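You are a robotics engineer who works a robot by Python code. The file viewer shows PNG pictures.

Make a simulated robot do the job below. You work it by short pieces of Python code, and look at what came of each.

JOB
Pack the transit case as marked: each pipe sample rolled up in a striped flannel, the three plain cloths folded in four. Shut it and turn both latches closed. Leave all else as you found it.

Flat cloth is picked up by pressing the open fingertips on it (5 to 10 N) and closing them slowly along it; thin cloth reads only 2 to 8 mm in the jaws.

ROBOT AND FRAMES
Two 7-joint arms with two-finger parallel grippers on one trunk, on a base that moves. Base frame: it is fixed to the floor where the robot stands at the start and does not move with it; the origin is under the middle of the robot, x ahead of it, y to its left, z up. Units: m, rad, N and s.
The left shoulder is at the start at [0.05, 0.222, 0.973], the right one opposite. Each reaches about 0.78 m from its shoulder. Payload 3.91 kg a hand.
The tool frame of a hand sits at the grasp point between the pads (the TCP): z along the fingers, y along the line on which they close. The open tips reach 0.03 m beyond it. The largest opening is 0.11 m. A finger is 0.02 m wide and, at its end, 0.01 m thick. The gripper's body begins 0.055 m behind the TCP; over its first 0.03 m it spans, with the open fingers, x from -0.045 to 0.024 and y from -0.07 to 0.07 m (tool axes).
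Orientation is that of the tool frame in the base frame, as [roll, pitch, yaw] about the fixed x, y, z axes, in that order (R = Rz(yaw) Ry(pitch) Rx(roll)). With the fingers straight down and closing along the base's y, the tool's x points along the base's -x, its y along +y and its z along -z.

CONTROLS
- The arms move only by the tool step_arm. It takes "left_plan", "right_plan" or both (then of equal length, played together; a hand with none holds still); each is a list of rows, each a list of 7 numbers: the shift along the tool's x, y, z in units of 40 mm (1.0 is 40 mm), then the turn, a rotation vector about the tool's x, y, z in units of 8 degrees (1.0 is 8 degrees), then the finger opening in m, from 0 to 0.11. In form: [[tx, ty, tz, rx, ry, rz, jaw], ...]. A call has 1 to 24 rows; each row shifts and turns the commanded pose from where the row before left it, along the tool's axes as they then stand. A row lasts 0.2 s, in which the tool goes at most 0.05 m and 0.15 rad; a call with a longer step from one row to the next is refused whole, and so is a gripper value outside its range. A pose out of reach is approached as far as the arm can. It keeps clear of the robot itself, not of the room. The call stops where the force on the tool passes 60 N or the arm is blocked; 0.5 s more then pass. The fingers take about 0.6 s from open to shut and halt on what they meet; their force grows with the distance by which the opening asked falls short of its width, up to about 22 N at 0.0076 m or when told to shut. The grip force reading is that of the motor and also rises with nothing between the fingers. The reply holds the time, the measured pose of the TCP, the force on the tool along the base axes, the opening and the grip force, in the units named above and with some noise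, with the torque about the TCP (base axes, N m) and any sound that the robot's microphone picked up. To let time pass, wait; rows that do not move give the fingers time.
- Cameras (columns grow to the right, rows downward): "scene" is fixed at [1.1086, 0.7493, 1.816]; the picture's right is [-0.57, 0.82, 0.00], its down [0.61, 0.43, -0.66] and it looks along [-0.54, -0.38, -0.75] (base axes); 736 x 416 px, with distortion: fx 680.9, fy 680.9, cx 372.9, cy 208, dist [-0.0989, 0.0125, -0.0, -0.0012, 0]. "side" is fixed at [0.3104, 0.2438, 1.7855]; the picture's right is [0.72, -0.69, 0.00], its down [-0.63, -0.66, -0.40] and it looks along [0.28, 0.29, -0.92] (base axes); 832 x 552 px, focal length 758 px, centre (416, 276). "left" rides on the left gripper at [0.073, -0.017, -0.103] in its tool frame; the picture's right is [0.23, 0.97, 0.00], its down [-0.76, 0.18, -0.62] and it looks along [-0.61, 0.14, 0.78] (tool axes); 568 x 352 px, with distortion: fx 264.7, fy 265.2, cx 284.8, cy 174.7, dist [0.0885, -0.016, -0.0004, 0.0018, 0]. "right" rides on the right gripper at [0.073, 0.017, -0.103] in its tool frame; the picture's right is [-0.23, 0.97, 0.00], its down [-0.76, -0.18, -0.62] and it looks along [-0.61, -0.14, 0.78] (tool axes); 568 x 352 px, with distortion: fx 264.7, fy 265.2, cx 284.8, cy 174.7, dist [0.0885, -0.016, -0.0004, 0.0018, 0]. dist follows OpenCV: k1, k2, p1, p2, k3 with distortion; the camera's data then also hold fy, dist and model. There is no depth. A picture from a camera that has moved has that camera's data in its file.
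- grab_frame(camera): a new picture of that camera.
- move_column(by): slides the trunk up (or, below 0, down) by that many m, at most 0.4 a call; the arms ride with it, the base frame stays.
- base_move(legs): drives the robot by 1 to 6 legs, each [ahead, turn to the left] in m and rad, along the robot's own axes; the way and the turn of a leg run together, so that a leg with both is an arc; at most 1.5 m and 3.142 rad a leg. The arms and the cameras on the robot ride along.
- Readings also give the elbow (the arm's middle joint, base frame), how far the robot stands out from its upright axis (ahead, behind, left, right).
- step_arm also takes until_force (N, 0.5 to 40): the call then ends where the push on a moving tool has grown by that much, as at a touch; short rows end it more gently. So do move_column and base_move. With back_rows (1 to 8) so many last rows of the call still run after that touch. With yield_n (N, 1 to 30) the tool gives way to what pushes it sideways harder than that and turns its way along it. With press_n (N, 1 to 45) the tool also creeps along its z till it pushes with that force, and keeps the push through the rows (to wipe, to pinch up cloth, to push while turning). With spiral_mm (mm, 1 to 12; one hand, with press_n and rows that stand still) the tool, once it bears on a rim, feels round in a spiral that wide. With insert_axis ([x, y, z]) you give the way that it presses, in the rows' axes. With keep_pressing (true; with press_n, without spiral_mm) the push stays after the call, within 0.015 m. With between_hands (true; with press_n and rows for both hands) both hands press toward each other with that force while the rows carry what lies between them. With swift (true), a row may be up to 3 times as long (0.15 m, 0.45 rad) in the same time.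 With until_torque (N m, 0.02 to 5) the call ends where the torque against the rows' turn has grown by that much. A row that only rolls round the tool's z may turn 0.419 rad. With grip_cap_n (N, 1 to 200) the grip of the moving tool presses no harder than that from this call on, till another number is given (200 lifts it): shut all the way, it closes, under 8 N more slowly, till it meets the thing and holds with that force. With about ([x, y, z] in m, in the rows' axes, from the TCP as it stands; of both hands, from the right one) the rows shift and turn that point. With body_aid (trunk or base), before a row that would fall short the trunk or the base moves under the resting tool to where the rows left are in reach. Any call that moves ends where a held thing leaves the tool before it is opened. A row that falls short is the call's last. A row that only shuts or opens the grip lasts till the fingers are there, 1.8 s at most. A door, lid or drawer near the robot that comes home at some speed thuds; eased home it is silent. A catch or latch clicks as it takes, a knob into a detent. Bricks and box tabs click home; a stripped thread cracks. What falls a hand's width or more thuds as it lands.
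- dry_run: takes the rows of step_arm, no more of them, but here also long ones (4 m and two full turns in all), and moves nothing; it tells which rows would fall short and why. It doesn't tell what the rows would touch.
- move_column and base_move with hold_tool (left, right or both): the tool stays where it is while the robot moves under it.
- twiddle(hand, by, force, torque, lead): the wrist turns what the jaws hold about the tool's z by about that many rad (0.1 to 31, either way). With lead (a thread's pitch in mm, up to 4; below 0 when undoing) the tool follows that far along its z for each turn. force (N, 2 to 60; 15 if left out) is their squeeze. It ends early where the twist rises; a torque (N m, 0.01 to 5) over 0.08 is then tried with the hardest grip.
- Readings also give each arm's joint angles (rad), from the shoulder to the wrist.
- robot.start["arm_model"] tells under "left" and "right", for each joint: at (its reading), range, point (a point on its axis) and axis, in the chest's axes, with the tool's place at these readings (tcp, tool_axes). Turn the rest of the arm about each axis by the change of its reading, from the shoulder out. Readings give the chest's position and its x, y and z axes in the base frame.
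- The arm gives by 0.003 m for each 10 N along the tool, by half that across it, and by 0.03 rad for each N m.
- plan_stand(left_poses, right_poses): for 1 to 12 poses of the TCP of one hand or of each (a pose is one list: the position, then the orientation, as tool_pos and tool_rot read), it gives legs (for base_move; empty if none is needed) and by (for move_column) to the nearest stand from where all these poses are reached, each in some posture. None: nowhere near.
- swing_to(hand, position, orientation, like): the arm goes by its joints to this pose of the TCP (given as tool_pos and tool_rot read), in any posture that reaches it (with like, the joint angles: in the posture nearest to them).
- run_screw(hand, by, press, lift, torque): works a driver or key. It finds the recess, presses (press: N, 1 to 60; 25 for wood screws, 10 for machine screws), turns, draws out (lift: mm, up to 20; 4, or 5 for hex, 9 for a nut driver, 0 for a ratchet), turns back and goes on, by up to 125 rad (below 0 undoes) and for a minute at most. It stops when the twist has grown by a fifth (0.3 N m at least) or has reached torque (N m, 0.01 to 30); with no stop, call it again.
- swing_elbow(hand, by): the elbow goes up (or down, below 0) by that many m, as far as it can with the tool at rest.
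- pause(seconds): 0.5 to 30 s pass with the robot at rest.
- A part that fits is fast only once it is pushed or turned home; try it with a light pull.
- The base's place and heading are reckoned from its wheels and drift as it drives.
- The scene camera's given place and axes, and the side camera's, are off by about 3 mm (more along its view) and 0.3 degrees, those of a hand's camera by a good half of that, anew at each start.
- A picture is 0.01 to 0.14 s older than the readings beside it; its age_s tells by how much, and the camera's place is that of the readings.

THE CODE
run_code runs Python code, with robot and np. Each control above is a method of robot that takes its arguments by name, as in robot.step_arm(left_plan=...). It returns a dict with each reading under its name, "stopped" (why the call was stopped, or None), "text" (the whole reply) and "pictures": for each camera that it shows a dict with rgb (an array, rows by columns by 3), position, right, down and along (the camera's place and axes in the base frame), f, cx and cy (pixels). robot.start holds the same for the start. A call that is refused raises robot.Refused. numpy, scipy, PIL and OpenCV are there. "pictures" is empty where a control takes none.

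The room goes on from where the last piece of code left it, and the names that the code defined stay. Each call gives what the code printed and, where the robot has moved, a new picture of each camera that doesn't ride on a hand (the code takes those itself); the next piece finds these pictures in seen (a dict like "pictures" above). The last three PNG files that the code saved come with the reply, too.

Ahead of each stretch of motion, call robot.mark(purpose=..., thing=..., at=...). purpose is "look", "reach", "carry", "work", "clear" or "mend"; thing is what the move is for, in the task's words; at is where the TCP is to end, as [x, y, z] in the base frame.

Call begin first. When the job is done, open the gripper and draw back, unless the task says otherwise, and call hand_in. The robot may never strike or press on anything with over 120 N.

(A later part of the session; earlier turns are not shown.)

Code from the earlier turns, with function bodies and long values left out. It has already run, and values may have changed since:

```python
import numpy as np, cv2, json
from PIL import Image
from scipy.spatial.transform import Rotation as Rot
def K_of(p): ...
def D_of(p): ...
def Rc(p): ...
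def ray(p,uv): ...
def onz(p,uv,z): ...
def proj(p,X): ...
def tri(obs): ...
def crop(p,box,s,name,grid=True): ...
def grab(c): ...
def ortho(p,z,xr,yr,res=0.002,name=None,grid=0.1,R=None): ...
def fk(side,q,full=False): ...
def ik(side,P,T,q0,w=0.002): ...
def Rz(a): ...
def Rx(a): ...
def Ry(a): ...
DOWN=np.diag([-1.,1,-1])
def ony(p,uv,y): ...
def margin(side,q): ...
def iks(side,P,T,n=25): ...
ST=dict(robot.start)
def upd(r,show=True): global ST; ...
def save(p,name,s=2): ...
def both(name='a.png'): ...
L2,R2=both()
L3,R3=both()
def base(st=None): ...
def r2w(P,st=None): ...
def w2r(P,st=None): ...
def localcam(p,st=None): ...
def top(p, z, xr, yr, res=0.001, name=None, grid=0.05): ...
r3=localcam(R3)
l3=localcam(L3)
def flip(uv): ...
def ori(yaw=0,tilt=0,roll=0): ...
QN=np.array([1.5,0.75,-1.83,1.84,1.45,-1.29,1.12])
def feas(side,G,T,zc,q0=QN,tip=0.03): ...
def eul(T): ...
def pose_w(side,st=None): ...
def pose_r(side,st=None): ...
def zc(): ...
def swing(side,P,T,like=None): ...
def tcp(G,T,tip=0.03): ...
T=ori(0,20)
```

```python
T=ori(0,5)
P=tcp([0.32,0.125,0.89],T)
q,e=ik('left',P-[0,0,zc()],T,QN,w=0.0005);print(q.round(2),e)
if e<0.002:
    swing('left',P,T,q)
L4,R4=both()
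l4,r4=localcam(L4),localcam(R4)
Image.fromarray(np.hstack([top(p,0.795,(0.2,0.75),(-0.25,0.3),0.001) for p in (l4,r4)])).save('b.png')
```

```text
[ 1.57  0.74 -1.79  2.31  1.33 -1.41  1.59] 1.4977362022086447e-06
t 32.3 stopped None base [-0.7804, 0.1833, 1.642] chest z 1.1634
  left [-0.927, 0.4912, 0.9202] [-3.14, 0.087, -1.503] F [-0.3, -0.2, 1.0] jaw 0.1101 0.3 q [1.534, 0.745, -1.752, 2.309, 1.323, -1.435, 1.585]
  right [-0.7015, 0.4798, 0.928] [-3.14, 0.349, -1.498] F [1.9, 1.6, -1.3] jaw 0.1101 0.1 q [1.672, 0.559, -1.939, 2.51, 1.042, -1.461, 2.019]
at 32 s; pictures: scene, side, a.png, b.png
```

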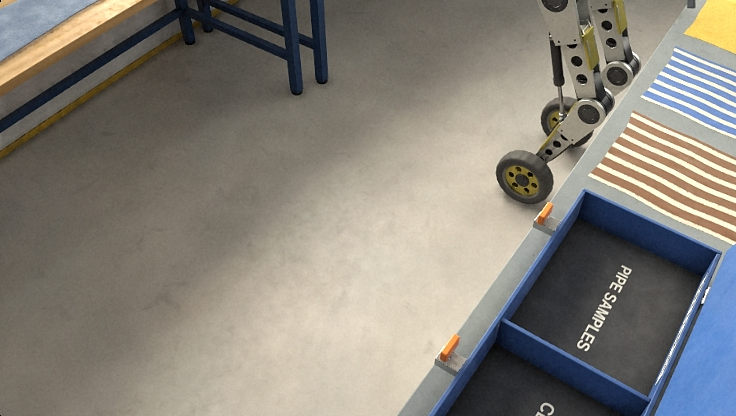

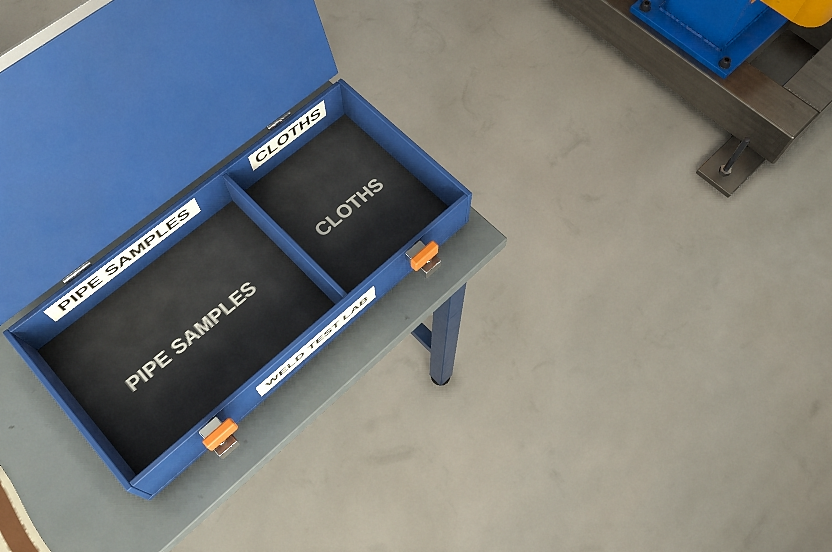

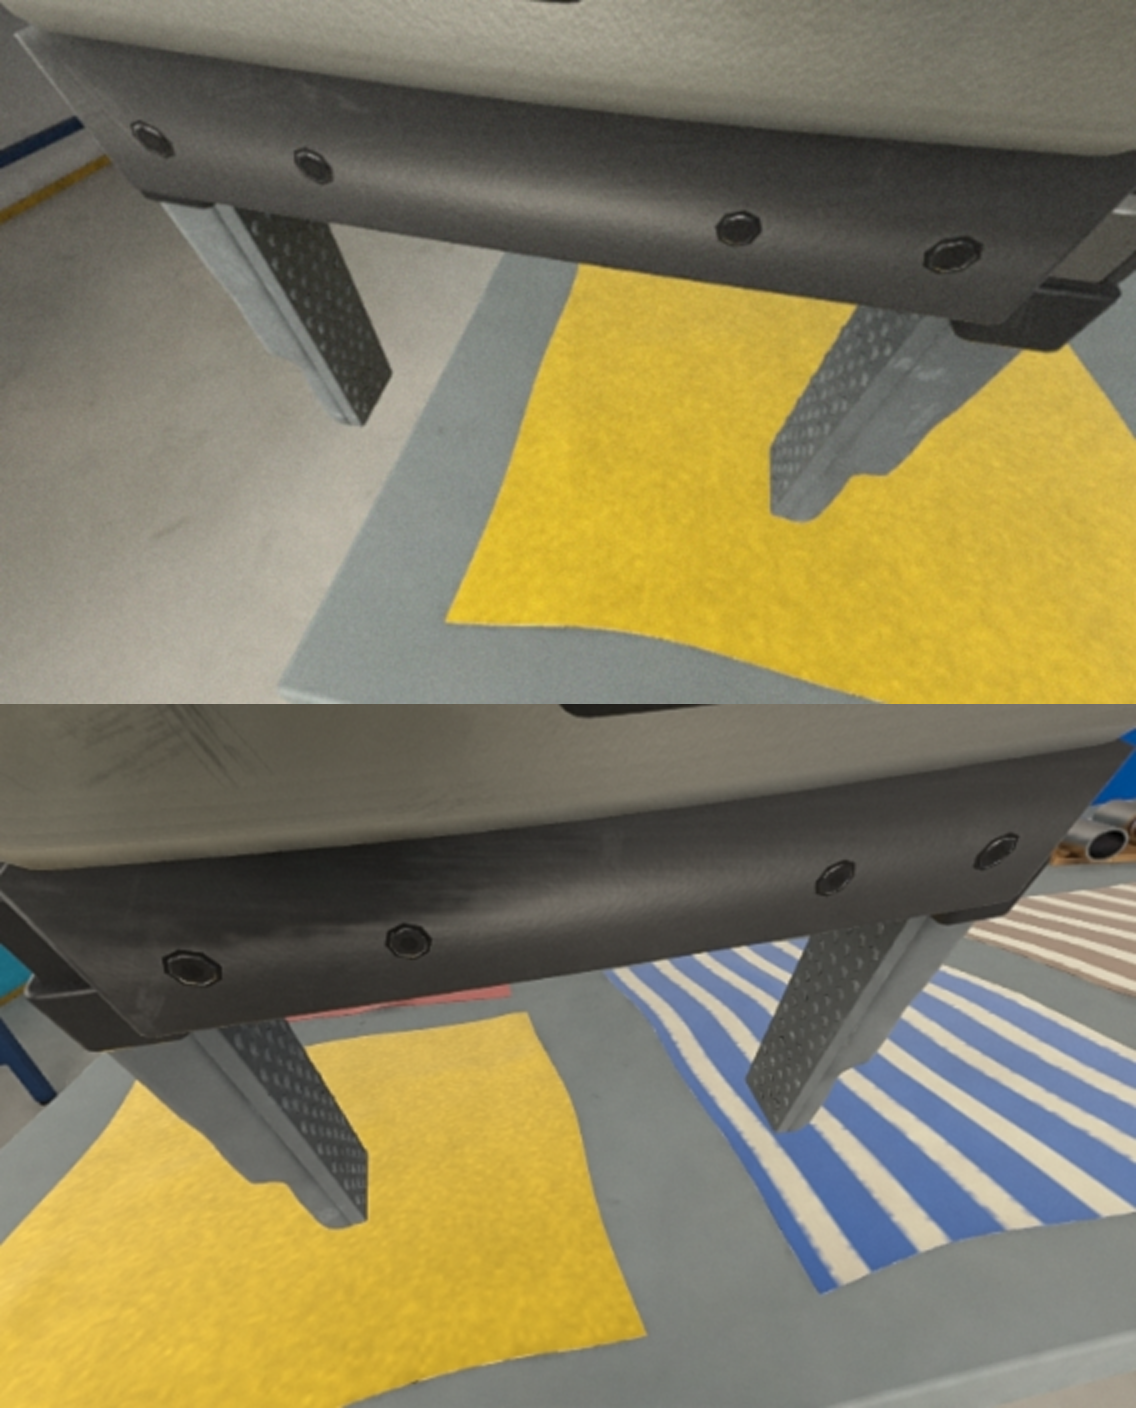

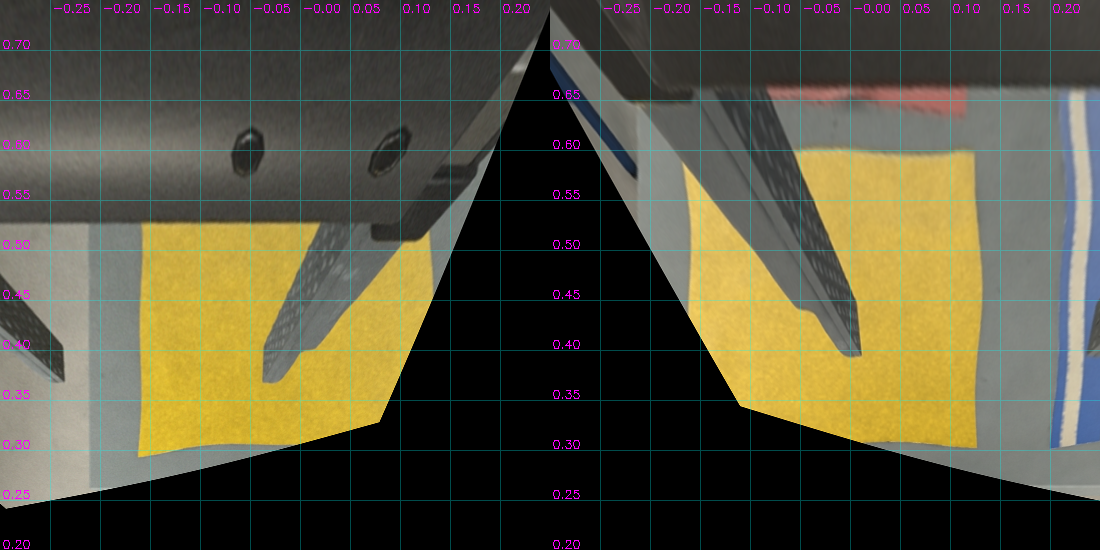

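```python
from scipy.spatial.transform import Slerp
from scipy.interpolate import PchipInterpolator
JAW={'left':0.11,'right':0.11}
def to_rows(P0,T0,seq):
    rows=[]
    for P,T,j in seq:
        t=T0.T@(P-P0)/0.04; r=Rot.from_matrix(T0.T@T).as_rotvec()/np.radians(8)
        rows.append([float(a) for a in (*t,*r,j)]); P0,T0=P,T
    return rows
def plan(wps,v=0.03,w=0.12,tip=0.03,smooth=True,n=None,start=None):
    """wps: {side:[(G,T,jaw),...]} G = fingertip middle in the robot frame; same count for both hands"""
    K=len(next(iter(wps.values()))); data={}; dur=np.zeros(K)
    for s,l in wps.items():
        P0,T0=start[s] if start else pose_r(s)
        G=np.array([P0+tip*T0[:,2]]+[np.array(a[0],float) for a in l]); Ts=[T0]+[a[1] for a in l]
        J=[JAW[s]]
        for a in l: J.append(J[-1] if len(a)<3 or a[2] is None else a[2])
        data[s]=(P0,T0,G,Ts,J)
        for k in range(K):
            dur[k]=max(dur[k],np.linalg.norm(G[k+1]-G[k])/v,Rot.from_matrix(Ts[k].T@Ts[k+1]).magnitude()/w,0.5)
    tt=np.r_[0,np.cumsum(dur)]; N=n or int(np.ceil(tt[-1]-1e-6))
    while True:
        ts=np.linspace(0,tt[-1],N+1)[1:]; out={};seqs={};ok=True
        for s,(P0,T0,G,Ts,J) in data.items():
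            Gi=PchipInterpolator(tt,G)(ts) if smooth and K>1 else np.array([np.interp(ts,tt,G[:,i]) for i in range(3)]).T
            Ti=Slerp(tt,Rot.from_matrix(Ts))(np.clip(ts,0,tt[-1])).as_matrix(); Ji=np.interp(ts,tt,J)
            seq=[(g-tip*t[:,2],t,float(np.clip(j,0,0.11))) for g,t,j in zip(Gi,Ti,Ji)]
            rows=to_rows(P0,T0,seq); a=np.array(rows); out[s]=rows; seqs[s]=seq
            if np.linalg.norm(a[:,:3],axis=1).max()*0.04>0.049 or np.linalg.norm(a[:,3:6],axis=1).max()*np.radians(8)>0.148: ok=False
        if ok: return out,seqs
        N+=1
def check(seqs,z=None):
    res={}
    for s,seq in seqs.items():
        q=np.array(ST[s+'_joint angles']);worst=0;mm=9
        for P,T,j in seq:
            q,e=ik(s,P-[0,0,z or zc()],T,q,w=0.001); worst=max(worst,e); mm=min(mm,margin(s,q).min())
        res[s]=(round(worst,4),round(mm,2),q.round(2))
    return res
def dry(out):
    r=robot.dry_run(**{s+'_plan':rows[:24] for s,rows in out.items()}); return r['text']
def show():
    for s in ['left','right']:
        P,T=pose_r(s); G=P+0.03*T[:,2]; o,R=base()
        print('  ',s,'tip',G.round(4),'z-axis',T[:,2].round(2),'y-axis',T[:,1].round(2),'F',(np.array(ST[s+'_wrist_force'])@R).round(1),'jaw',ST[s+'_opening'],ST[s+'_grip_force'],'q',np.round(ST[s+'_joint angles'],2))
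def rep(r):
    upd(r,False)
    ex=[l for l in r['text'].split('\n') if not any(l.startswith(k) for k in ['t:','left_','right_','trunk travel','robot x','stands out','chest '])]
    print('t',r['t'],'stopped',r['stopped'],'zc',round(zc(),3),ex or ''); show(); return r
def run(out,**kw):
    N=len(next(iter(out.values()))); nch=int(np.ceil(N/24)); edges=np.linspace(0,N,nch+1).round().astype(int)
    for a,b in zip(edges[:-1],edges[1:]):
        r=robot.step_arm(**{s+'_plan':rows[a:b] for s,rows in out.items()},**kw)
        for s,rows in out.items(): JAW[s]=rows[b-1][6]
        if r['stopped']: break
    return rep(r)
def go(wps,v=0.03,w=0.12,tip=0.03,smooth=True,n=None,force=False,**kw):
    out,seqs=plan(wps,v,w,tip,smooth,n)
    c=check(seqs)
    if max(a[0] for a in c.values())>0.004 and not force:
        print('model says out of reach',c); print(dry(out)); raise RuntimeError('not run')
    return run(out,**kw)
def still(sides,n,**kw):
    return run({s:[[0,0,0,0,0,0,JAW[s]]]*n for s in sides},**kw)
def tipfor(C,T):
    # fingertip middle such that the lowest edge of the tip face lies at C
    sg=-np.sign(T[2,0]) if abs(T[2,0])>0.02 else 0
    return np.array(C,float)-0.01*sg*T[:,0]
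T=ori(0,15)
robot.mark(purpose='reach',thing='yellow plain cloth, near corners',at=r2w([0.305,0.1235,0.83]).tolist())
go({'left':[(tipfor([0.304,0.1235,0.812],T),T,0.045)],'right':[(tipfor([0.307,-0.088,0.812],T),T,0.045)]},v=0.02)
L5,R5=both()
```

```text
t 33.8 stopped None zc 1.164 ["left joints allow a turn about the tool's z of: [5.236, -2.618]", "right joints allow a turn about the tool's z of: [2.269, -5.411]"]
   left tip [0.3136 0.1235 0.8141] z-axis [ 0.26  0.   -0.97] y-axis [-0.  1.  0.] F [-1.2  0.2  1.4] jaw 0.045 0.0 q [ 1.33  0.7  -1.93  2.33  0.81 -1.4   1.78]
   right tip [ 0.3166 -0.0884  0.8143] z-axis [ 0.26 -0.   -0.97] y-axis [-0.  1. -0.] F [ 3.7 -2.2 -1.7] jaw 0.045 0.1 q [ 1.48  0.5  -2.06  2.27  0.89 -1.31  1.94]
at 34 s; pictures: scene, side, a.png
```

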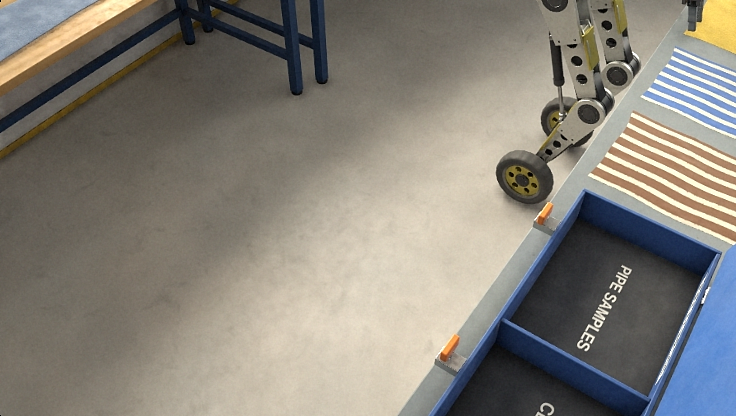

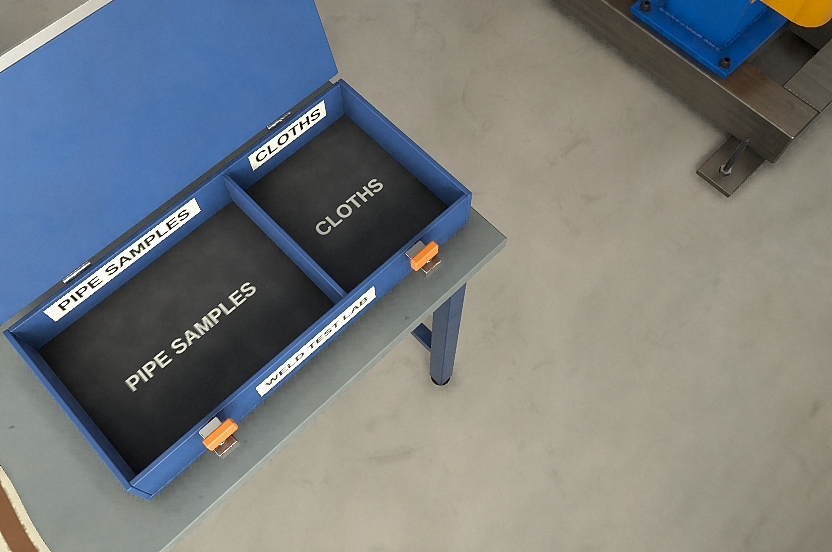

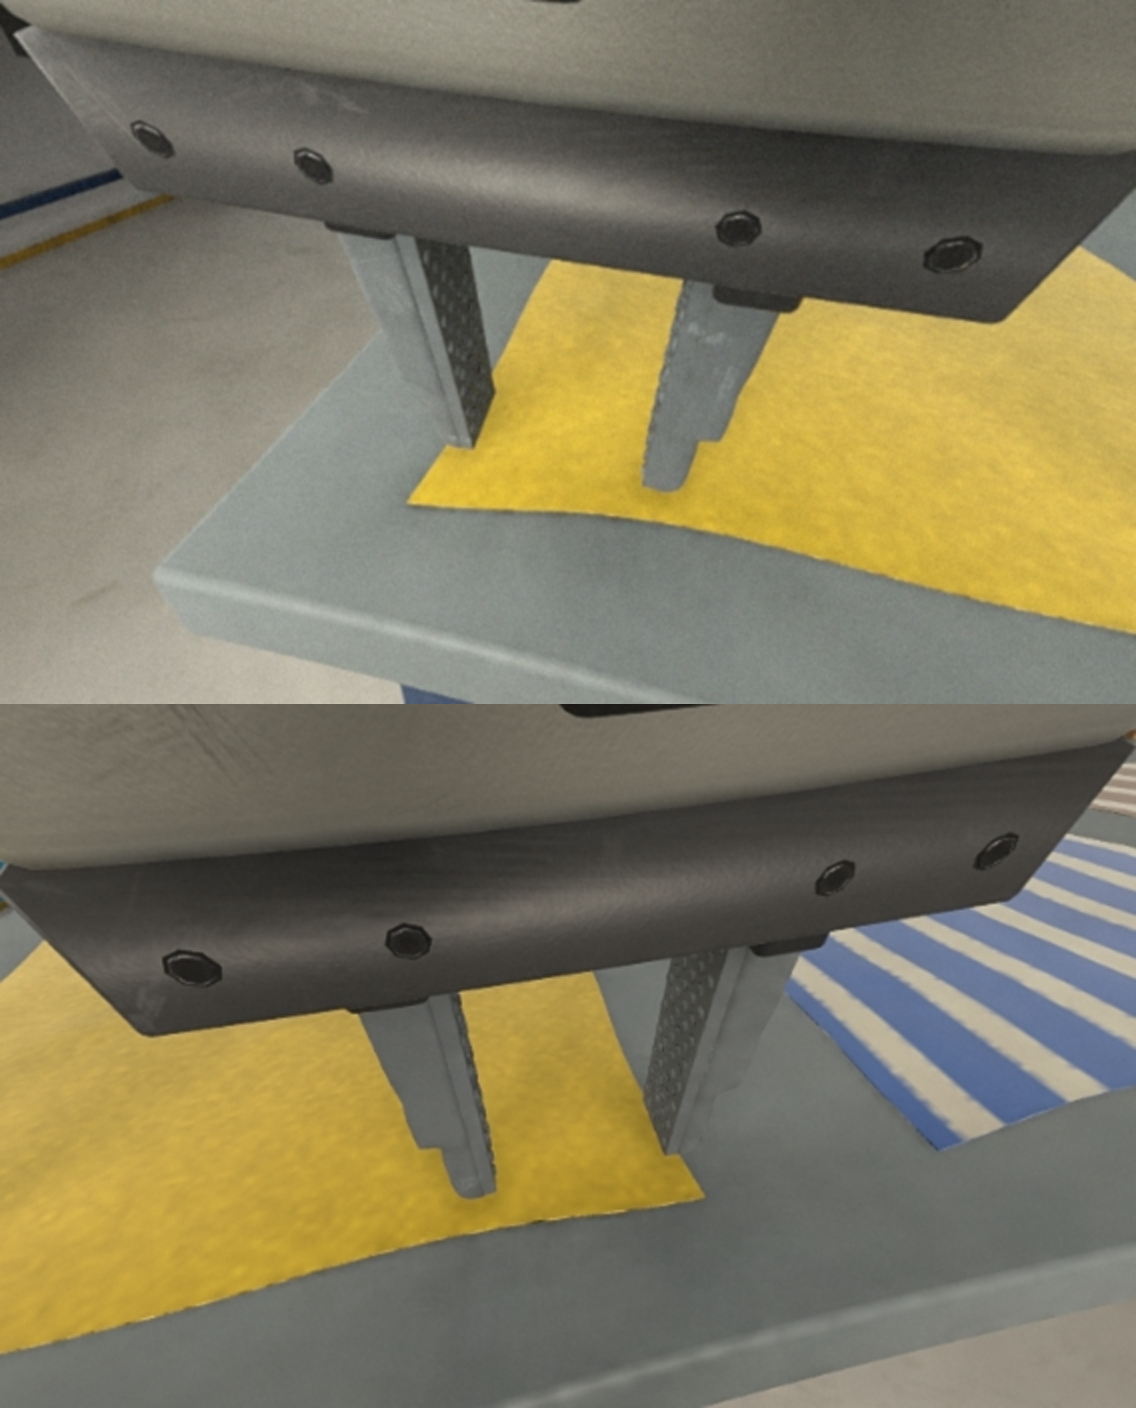

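```python
l5,r5=localcam(L5),localcam(R5)
print(tri([(l4,flip((446,623))),(l5,flip((408,502)))]))
print(tri([(r4,flip((647,1335))),(r5,flip((705,1197)))]))
still(['left','right'],5,press_n=8,keep_pressing=True)
L6,R6=both()
```

```text
(array([0.2903, 0.1598, 0.8041]), [array([ 0.6, -0.2]), array([-0.9,  0.1])])
(array([ 0.2983, -0.125 ,  0.8024]), [array([0., 0.]), array([-0., -0.])])
t 35.2 stopped None zc 1.165 ["left joints allow a turn about the tool's z of: [5.236, -2.618]", "right joints allow a turn about the tool's z of: [2.443, -5.411]"]
   left tip [0.3145 0.1238 0.8086] z-axis [ 0.26  0.   -0.97] y-axis [-0.  1.  0.] F [ 0.5 -0.3  1.4] jaw 0.045 0.0 q [ 1.32  0.7  -1.93  2.32  0.8  -1.38  1.78]
   right tip [ 0.3204 -0.0873  0.8035] z-axis [ 0.26  0.   -0.97] y-axis [-0.  1.  0.] F [-0.4 -3.2 10.9] jaw 0.045 0.0 q [ 1.46  0.5  -2.07  2.24  0.86 -1.29  1.93]
at 35 s; pictures: scene, side, a.png
```

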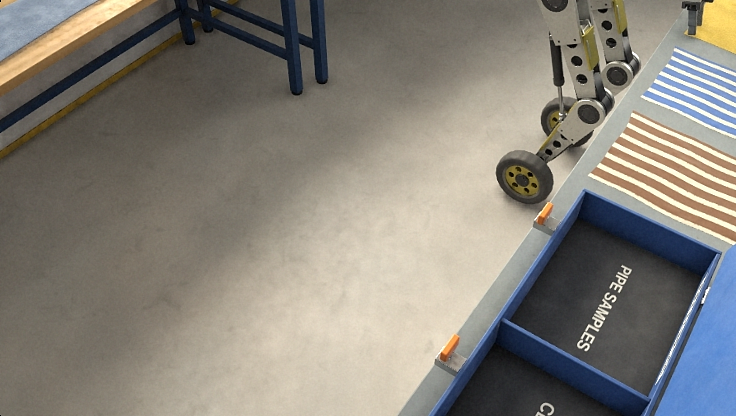

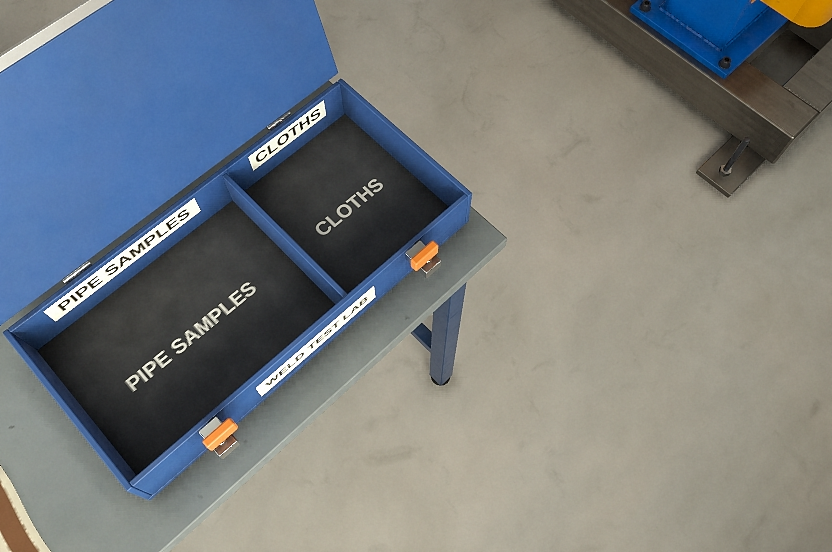

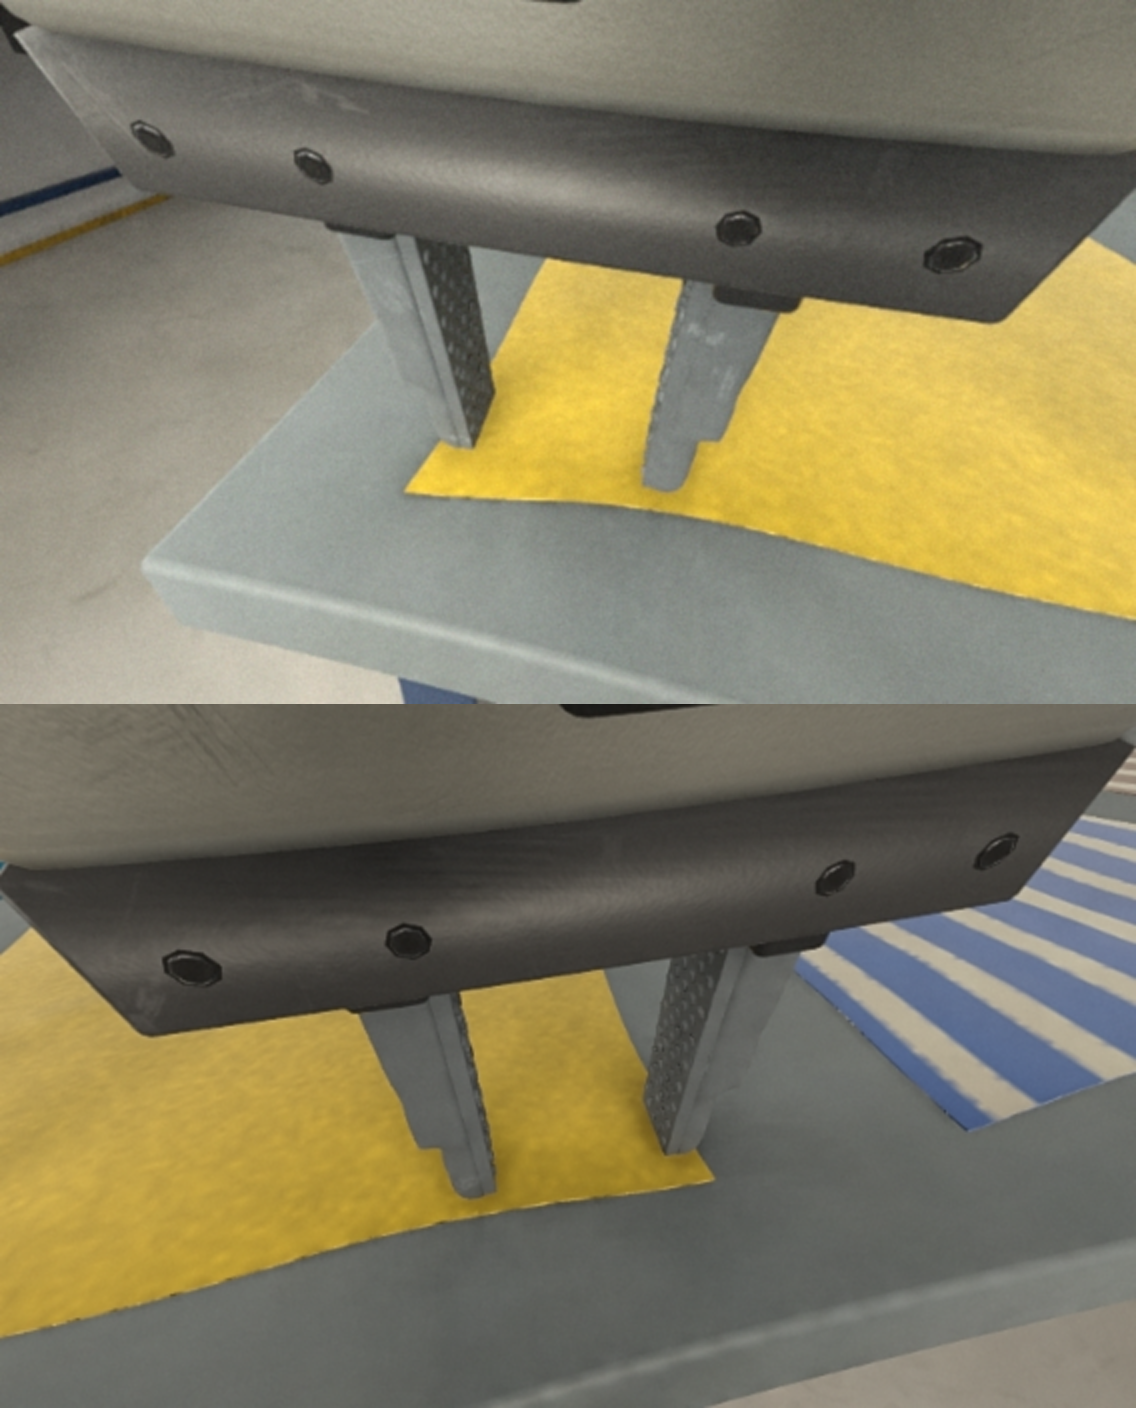

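```python
def pinch_rows(w0,shift=0.0,nstill=2,step=0.005):
    js=list(np.arange(w0-step,0.004,-step))+[0.0]
    rows=[[0,0,0,0,0,0,w0]]*nstill; prev=w0
    for j in js:
        rows.append([0,float(shift*(prev-j)/2/0.04),0,0,0,0,float(j)]); prev=j
    rows+= [[0,0,0,0,0,0,0.0]]*2
    return rows
run({'left':pinch_rows(0.045,-0.8,5),'right':pinch_rows(0.045,0.8,5)},press_n=8)
L7,R7=both()
```

```text
t 38.8 stopped None zc 1.164 ["left joints allow a turn about the tool's z of: [5.236, -2.443]", "right joints allow a turn about the tool's z of: [2.269, -5.411]"]
   left tip [0.3177 0.1054 0.8034] z-axis [ 0.27  0.   -0.96] y-axis [-0.  1.  0.] F [-2.5  1.6  8.7] jaw 0.0019 21.7 q [ 1.29  0.63 -1.92  2.28  0.79 -1.4   1.8 ]
   right tip [ 0.3216 -0.0696  0.8037] z-axis [ 0.27  0.   -0.96] y-axis [-0.  1.  0.] F [ 0.8 -1.8  7.9] jaw 0.0066 4.3 q [ 1.44  0.44 -2.04  2.2   0.88 -1.31  1.94]
at 39 s; pictures: scene, side, a.png
```

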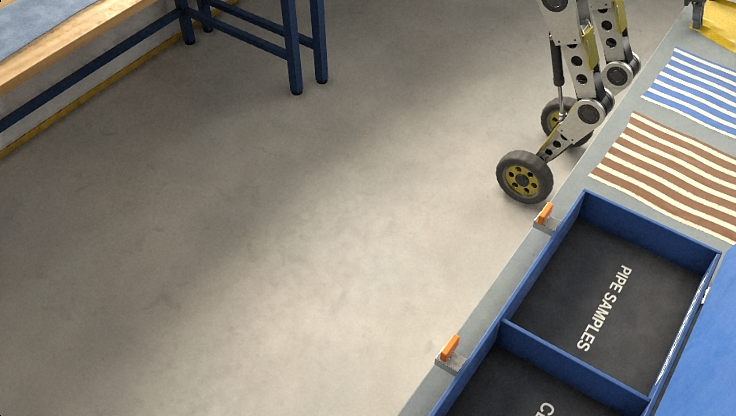

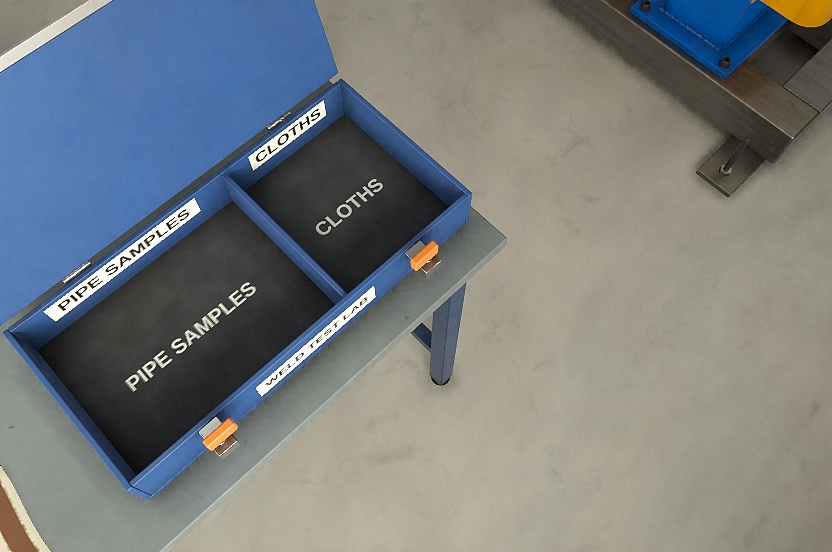

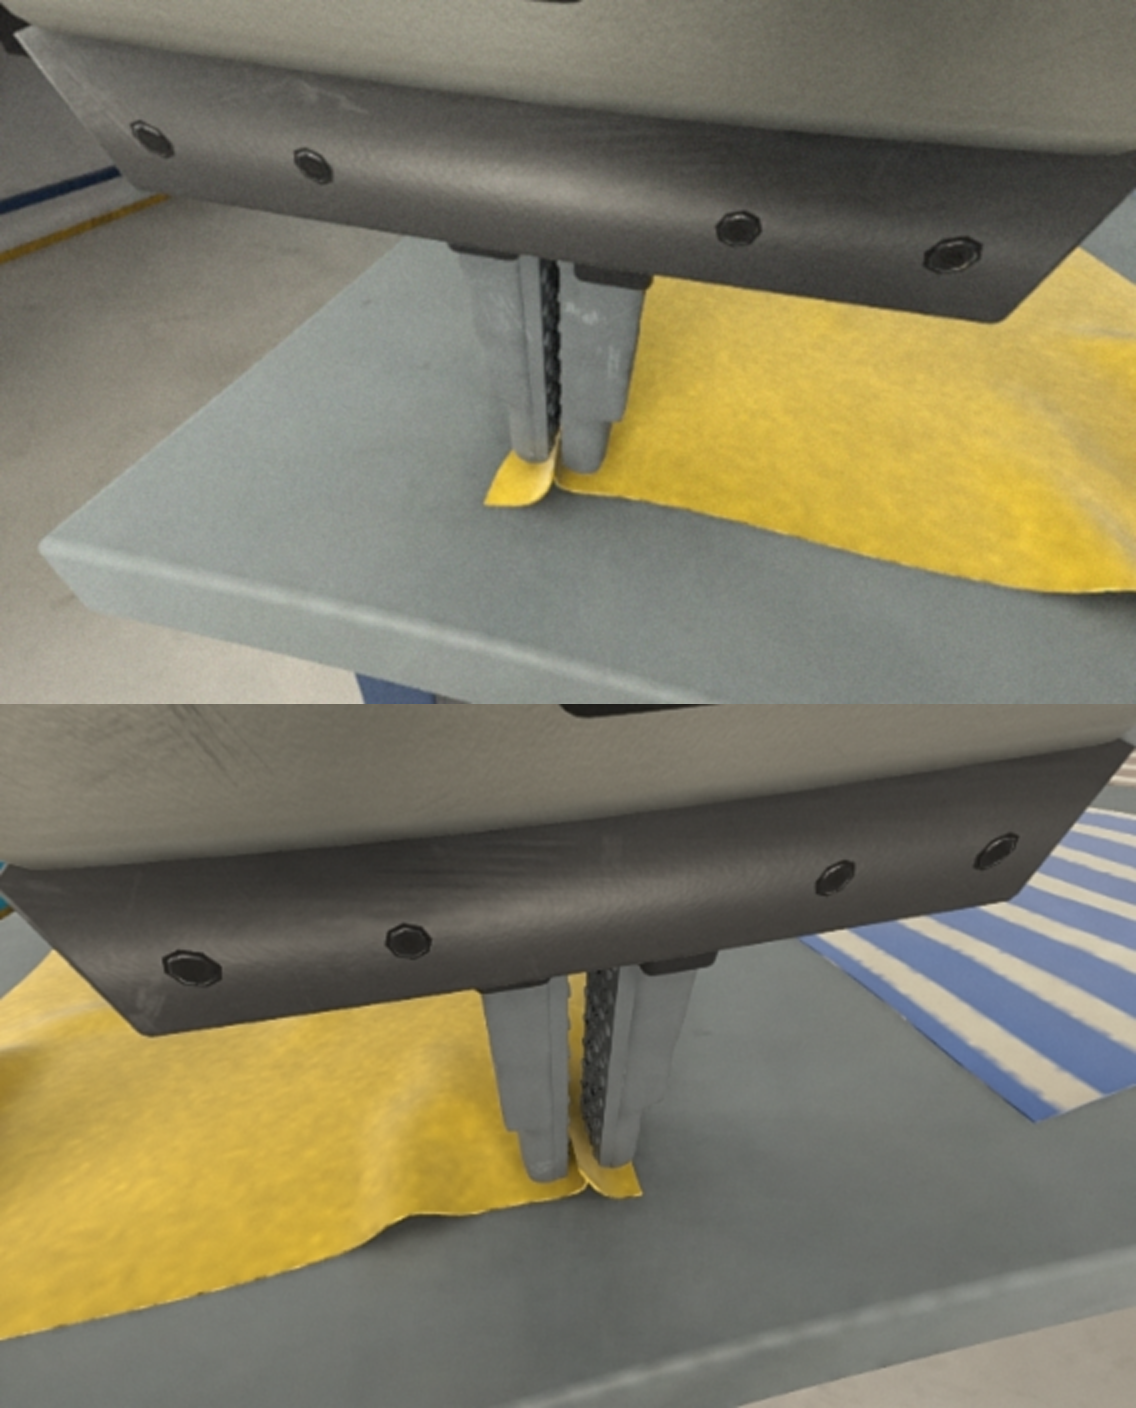

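```python
r=robot.grab_frame(camera='right'); print(r['text'])
L7,R7=both()
l7,r7=localcam(L7),localcam(R7)
Image.fromarray(np.hstack([top(p,0.802,(0.2,0.75),(-0.25,0.3),0.001) for p in (l7,r7)])).save('b.png')
yl,yr=0.108,-0.072
path=[((0.315,0.84),5),((0.325,0.90),-15),((0.345,0.96),-30),((0.36,1.01),-35)]
wps={'left':[((x,yl,z),ori(0,t),0) for (x,z),t in path],'right':[((x,yr,z),ori(0,t),0) for (x,z),t in path]}
out,seqs=plan(wps,v=0.025);print(len(out['left']),check(seqs));print(dry(out))
```

```text
taken
10 {'left': (np.float64(0.0), np.float64(0.08), array([ 1.58,  0.49, -1.5 ,  1.52,  2.13, -1.93,  1.16])), 'right': (np.float64(0.0), np.float64(0.15), array([ 1.65,  0.39, -1.6 ,  1.47,  2.2 , -1.85,  1.16]))}
every row is in reach
at 39 s; pictures: scene, side, a.png, b.png
```

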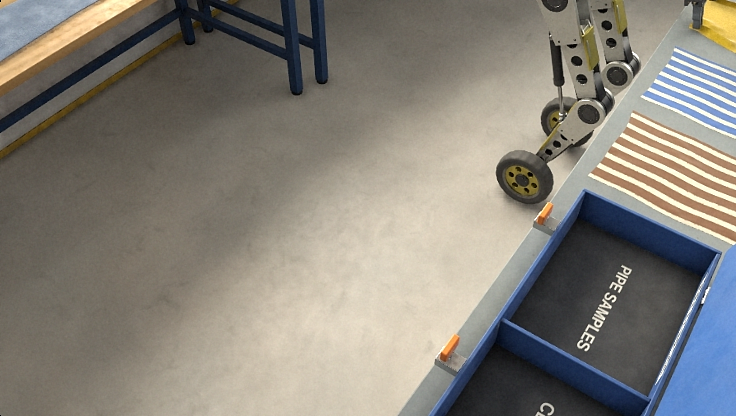

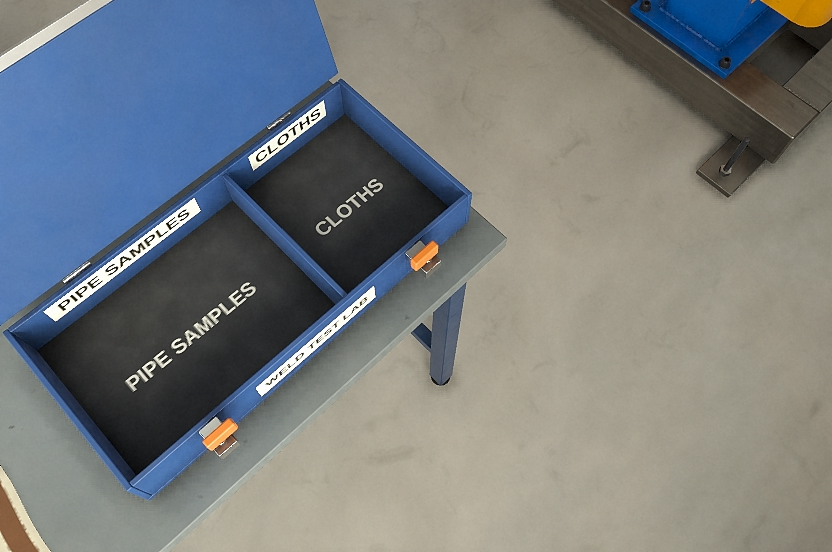

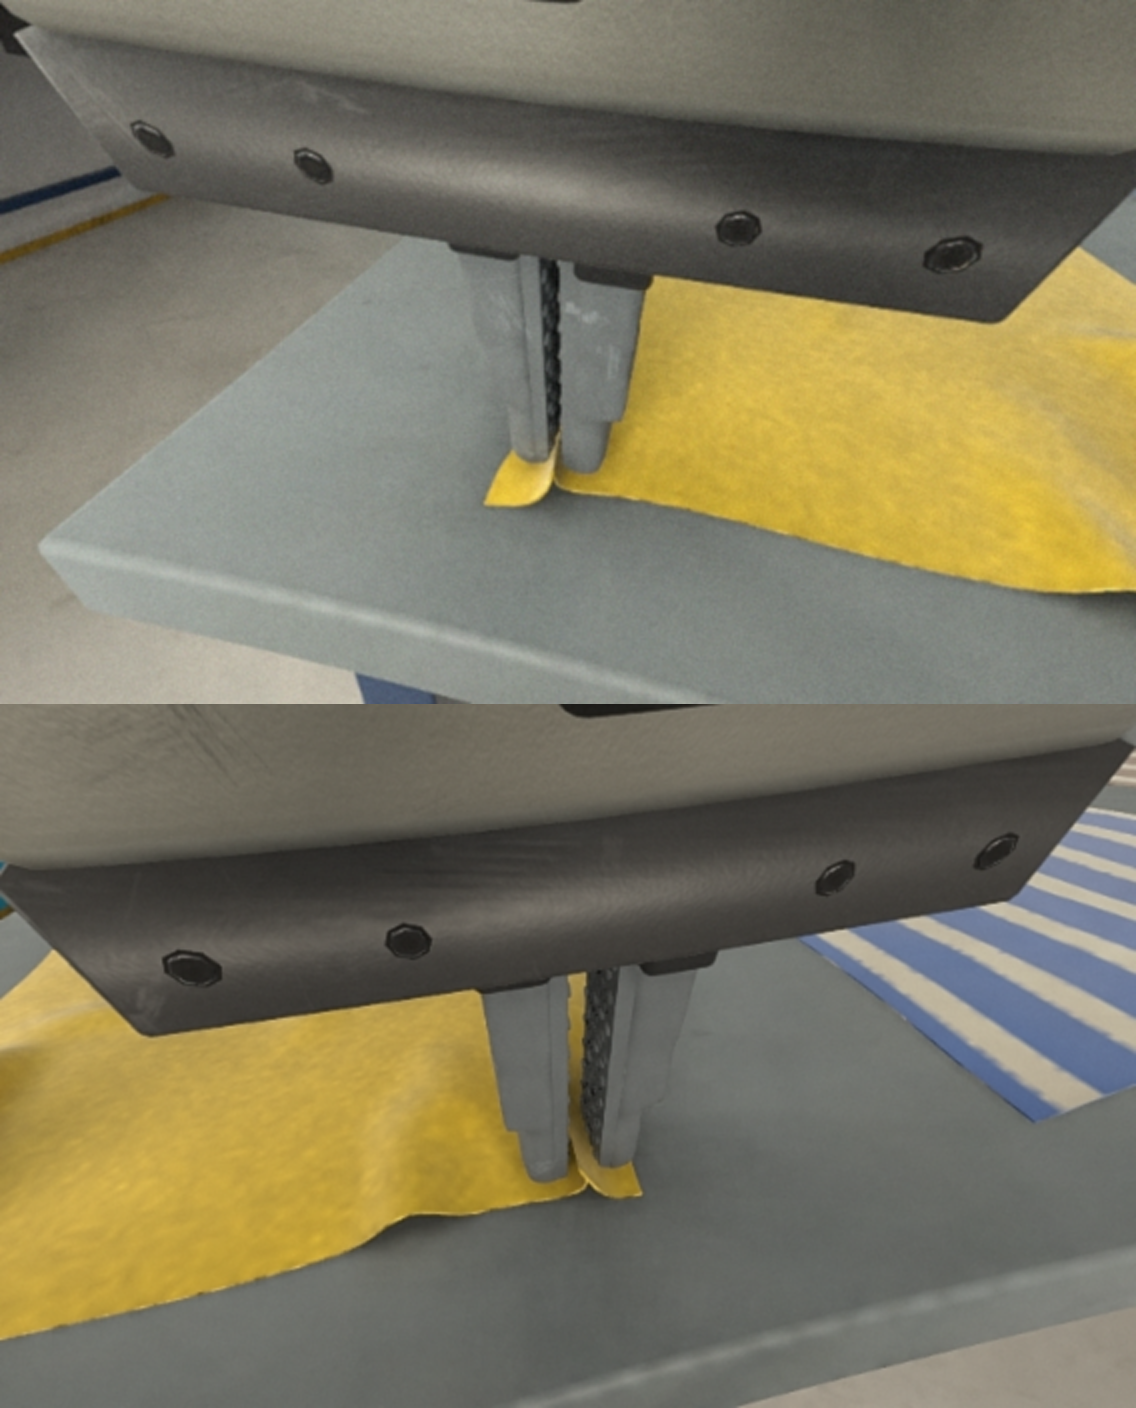

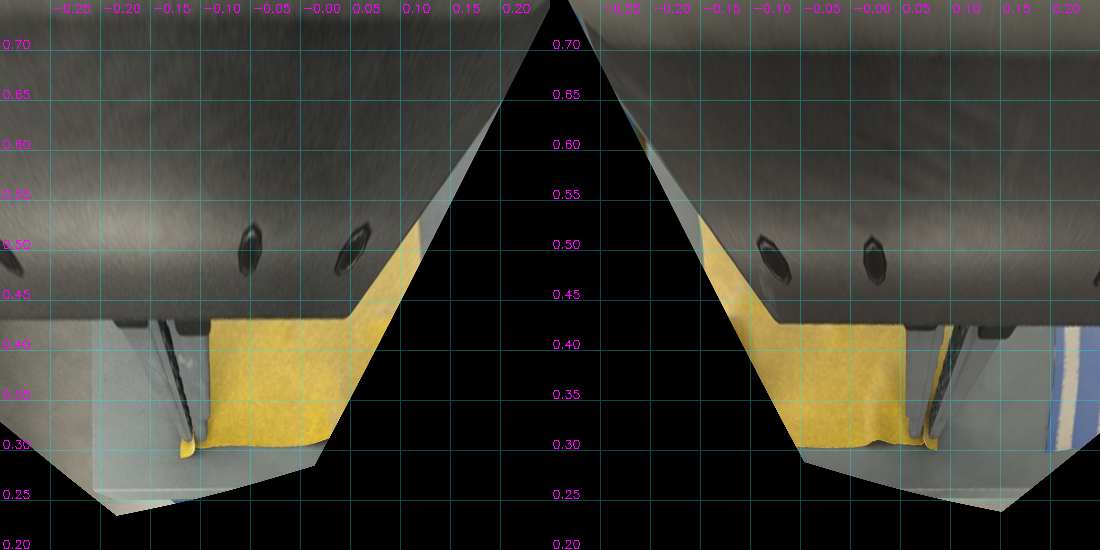

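```python
robot.mark(purpose='work',thing='yellow plain cloth, first fold',at=r2w([0.45,yl,0.84]).tolist())
still(['left','right'],2)
if ST['right_grip_force']>12:
    path=[((0.315,0.84),5),((0.322,0.90),-15),((0.335,0.96),-28),((0.345,1.00),-32)]
    go({'left':[((x,yl,z),ori(0,t),0) for (x,z),t in path],'right':[((x,yr,z),ori(0,t),0) for (x,z),t in path]},v=0.02,w=0.1)
L8,R8=both()
```

```text
t 39.2 stopped None zc 1.164 ["left joints allow a turn about the tool's z of: [5.236, -2.443]", "right joints allow a turn about the tool's z of: [2.269, -5.411]"]
   left tip [0.3177 0.1055 0.8034] z-axis [ 0.27  0.   -0.96] y-axis [-0.  1.  0.] F [-2.3  1.5  9.2] jaw 0.0019 21.8 q [ 1.29  0.63 -1.92  2.28  0.79 -1.4   1.8 ]
   right tip [ 0.3216 -0.0695  0.8037] z-axis [ 0.27  0.   -0.96] y-axis [-0.  1.  0.] F [ 0.7 -1.7  8.2] jaw 0.0066 4.6 q [ 1.44  0.44 -2.04  2.2   0.88 -1.31  1.94]
at 39 s; pictures: scene, side, a.png
```

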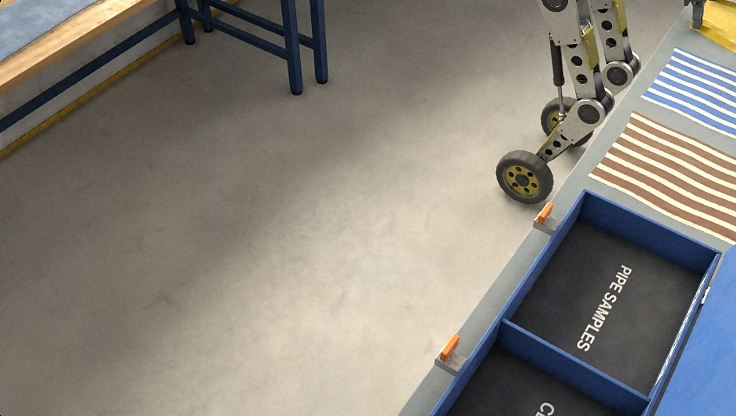

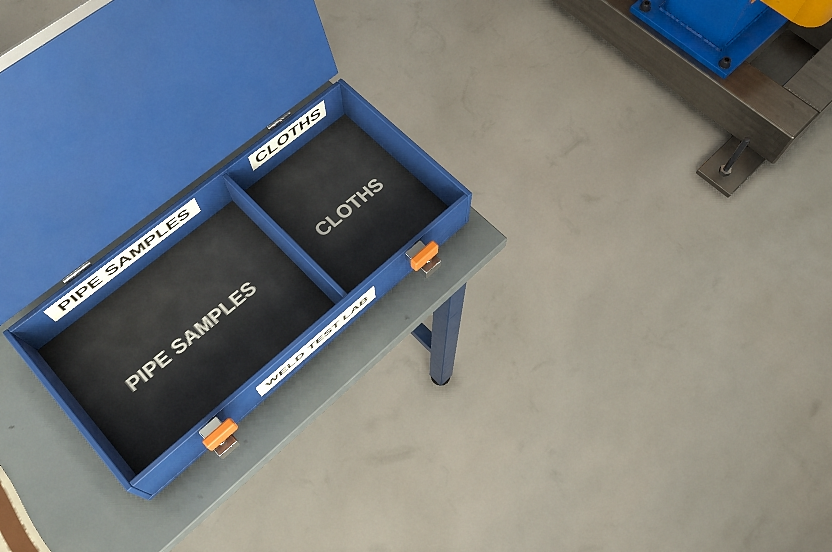

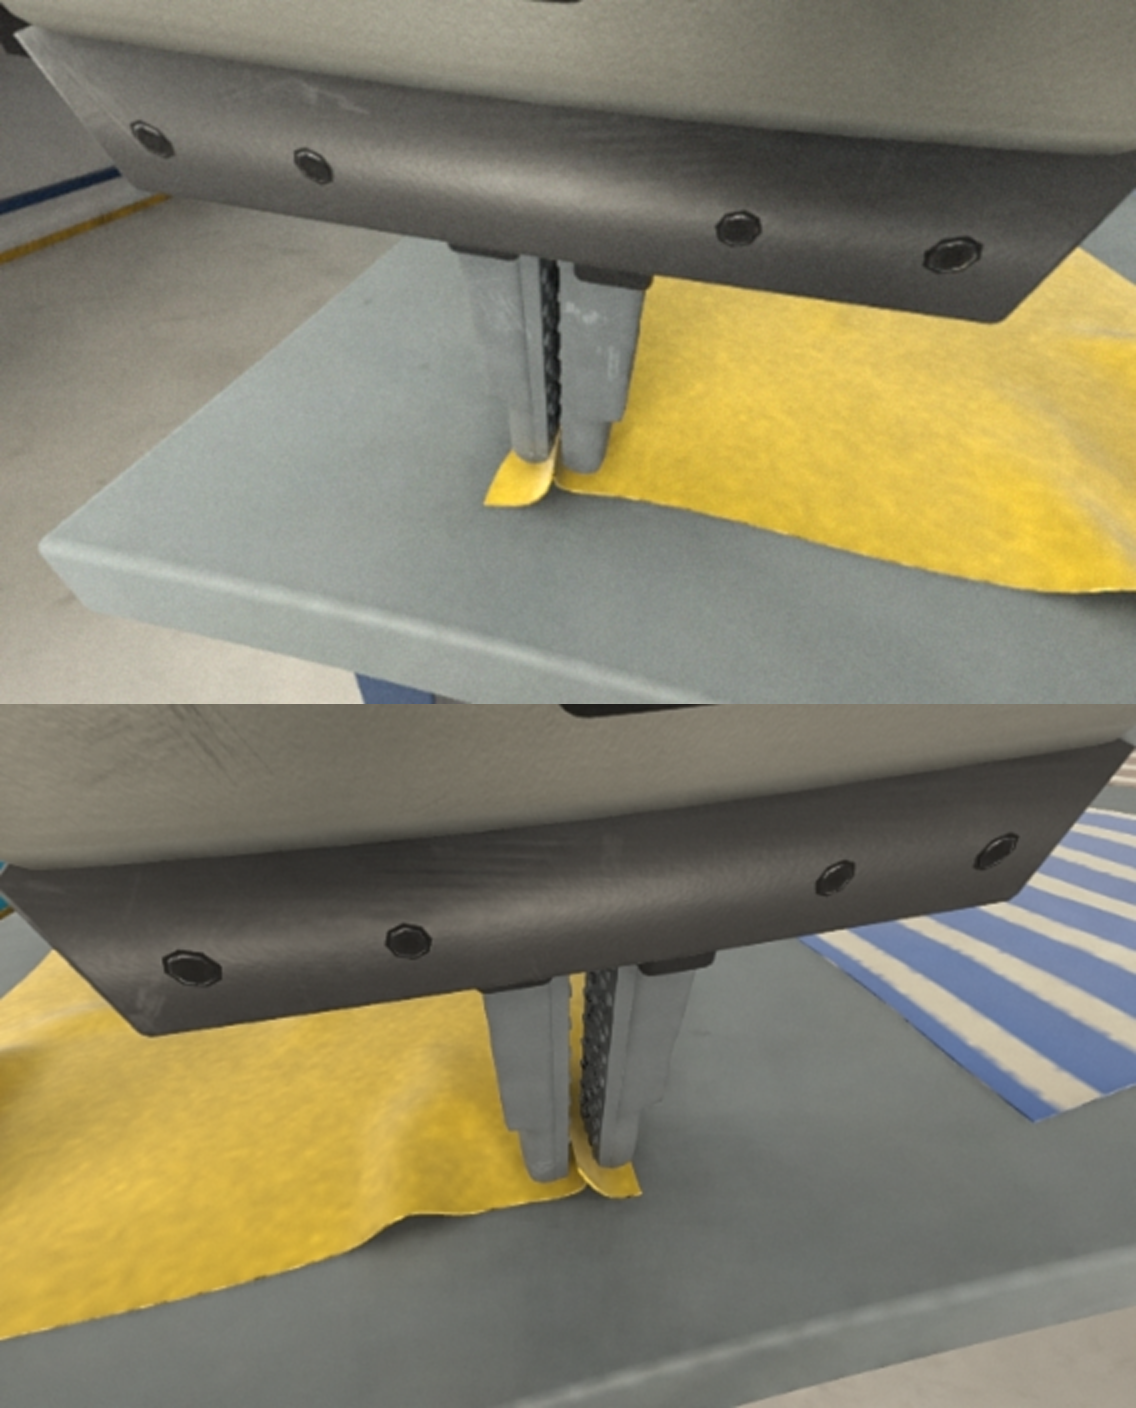

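```python
rep(robot.pause(seconds=0.5))
R=grab('right'); crop(R['rgb'][::-1,::-1],(200,100,380,280),5,'a.png',False)
```

```text
t 39.7 stopped None zc 1.164 
   left tip [0.3177 0.1055 0.8034] z-axis [ 0.27  0.   -0.96] y-axis [-0.  1.  0.] F [-2.4  1.7  9.2] jaw 0.0019 21.9 q [ 1.29  0.63 -1.92  2.28  0.79 -1.4   1.8 ]
   right tip [ 0.3216 -0.0695  0.8037] z-axis [ 0.27  0.   -0.96] y-axis [-0.  1.  0.] F [ 0.6 -1.5  8.1] jaw 0.0066 4.1 q [ 1.44  0.44 -2.04  2.2   0.88 -1.31  1.94]
at 40 s; pictures: scene, side, a.png
```

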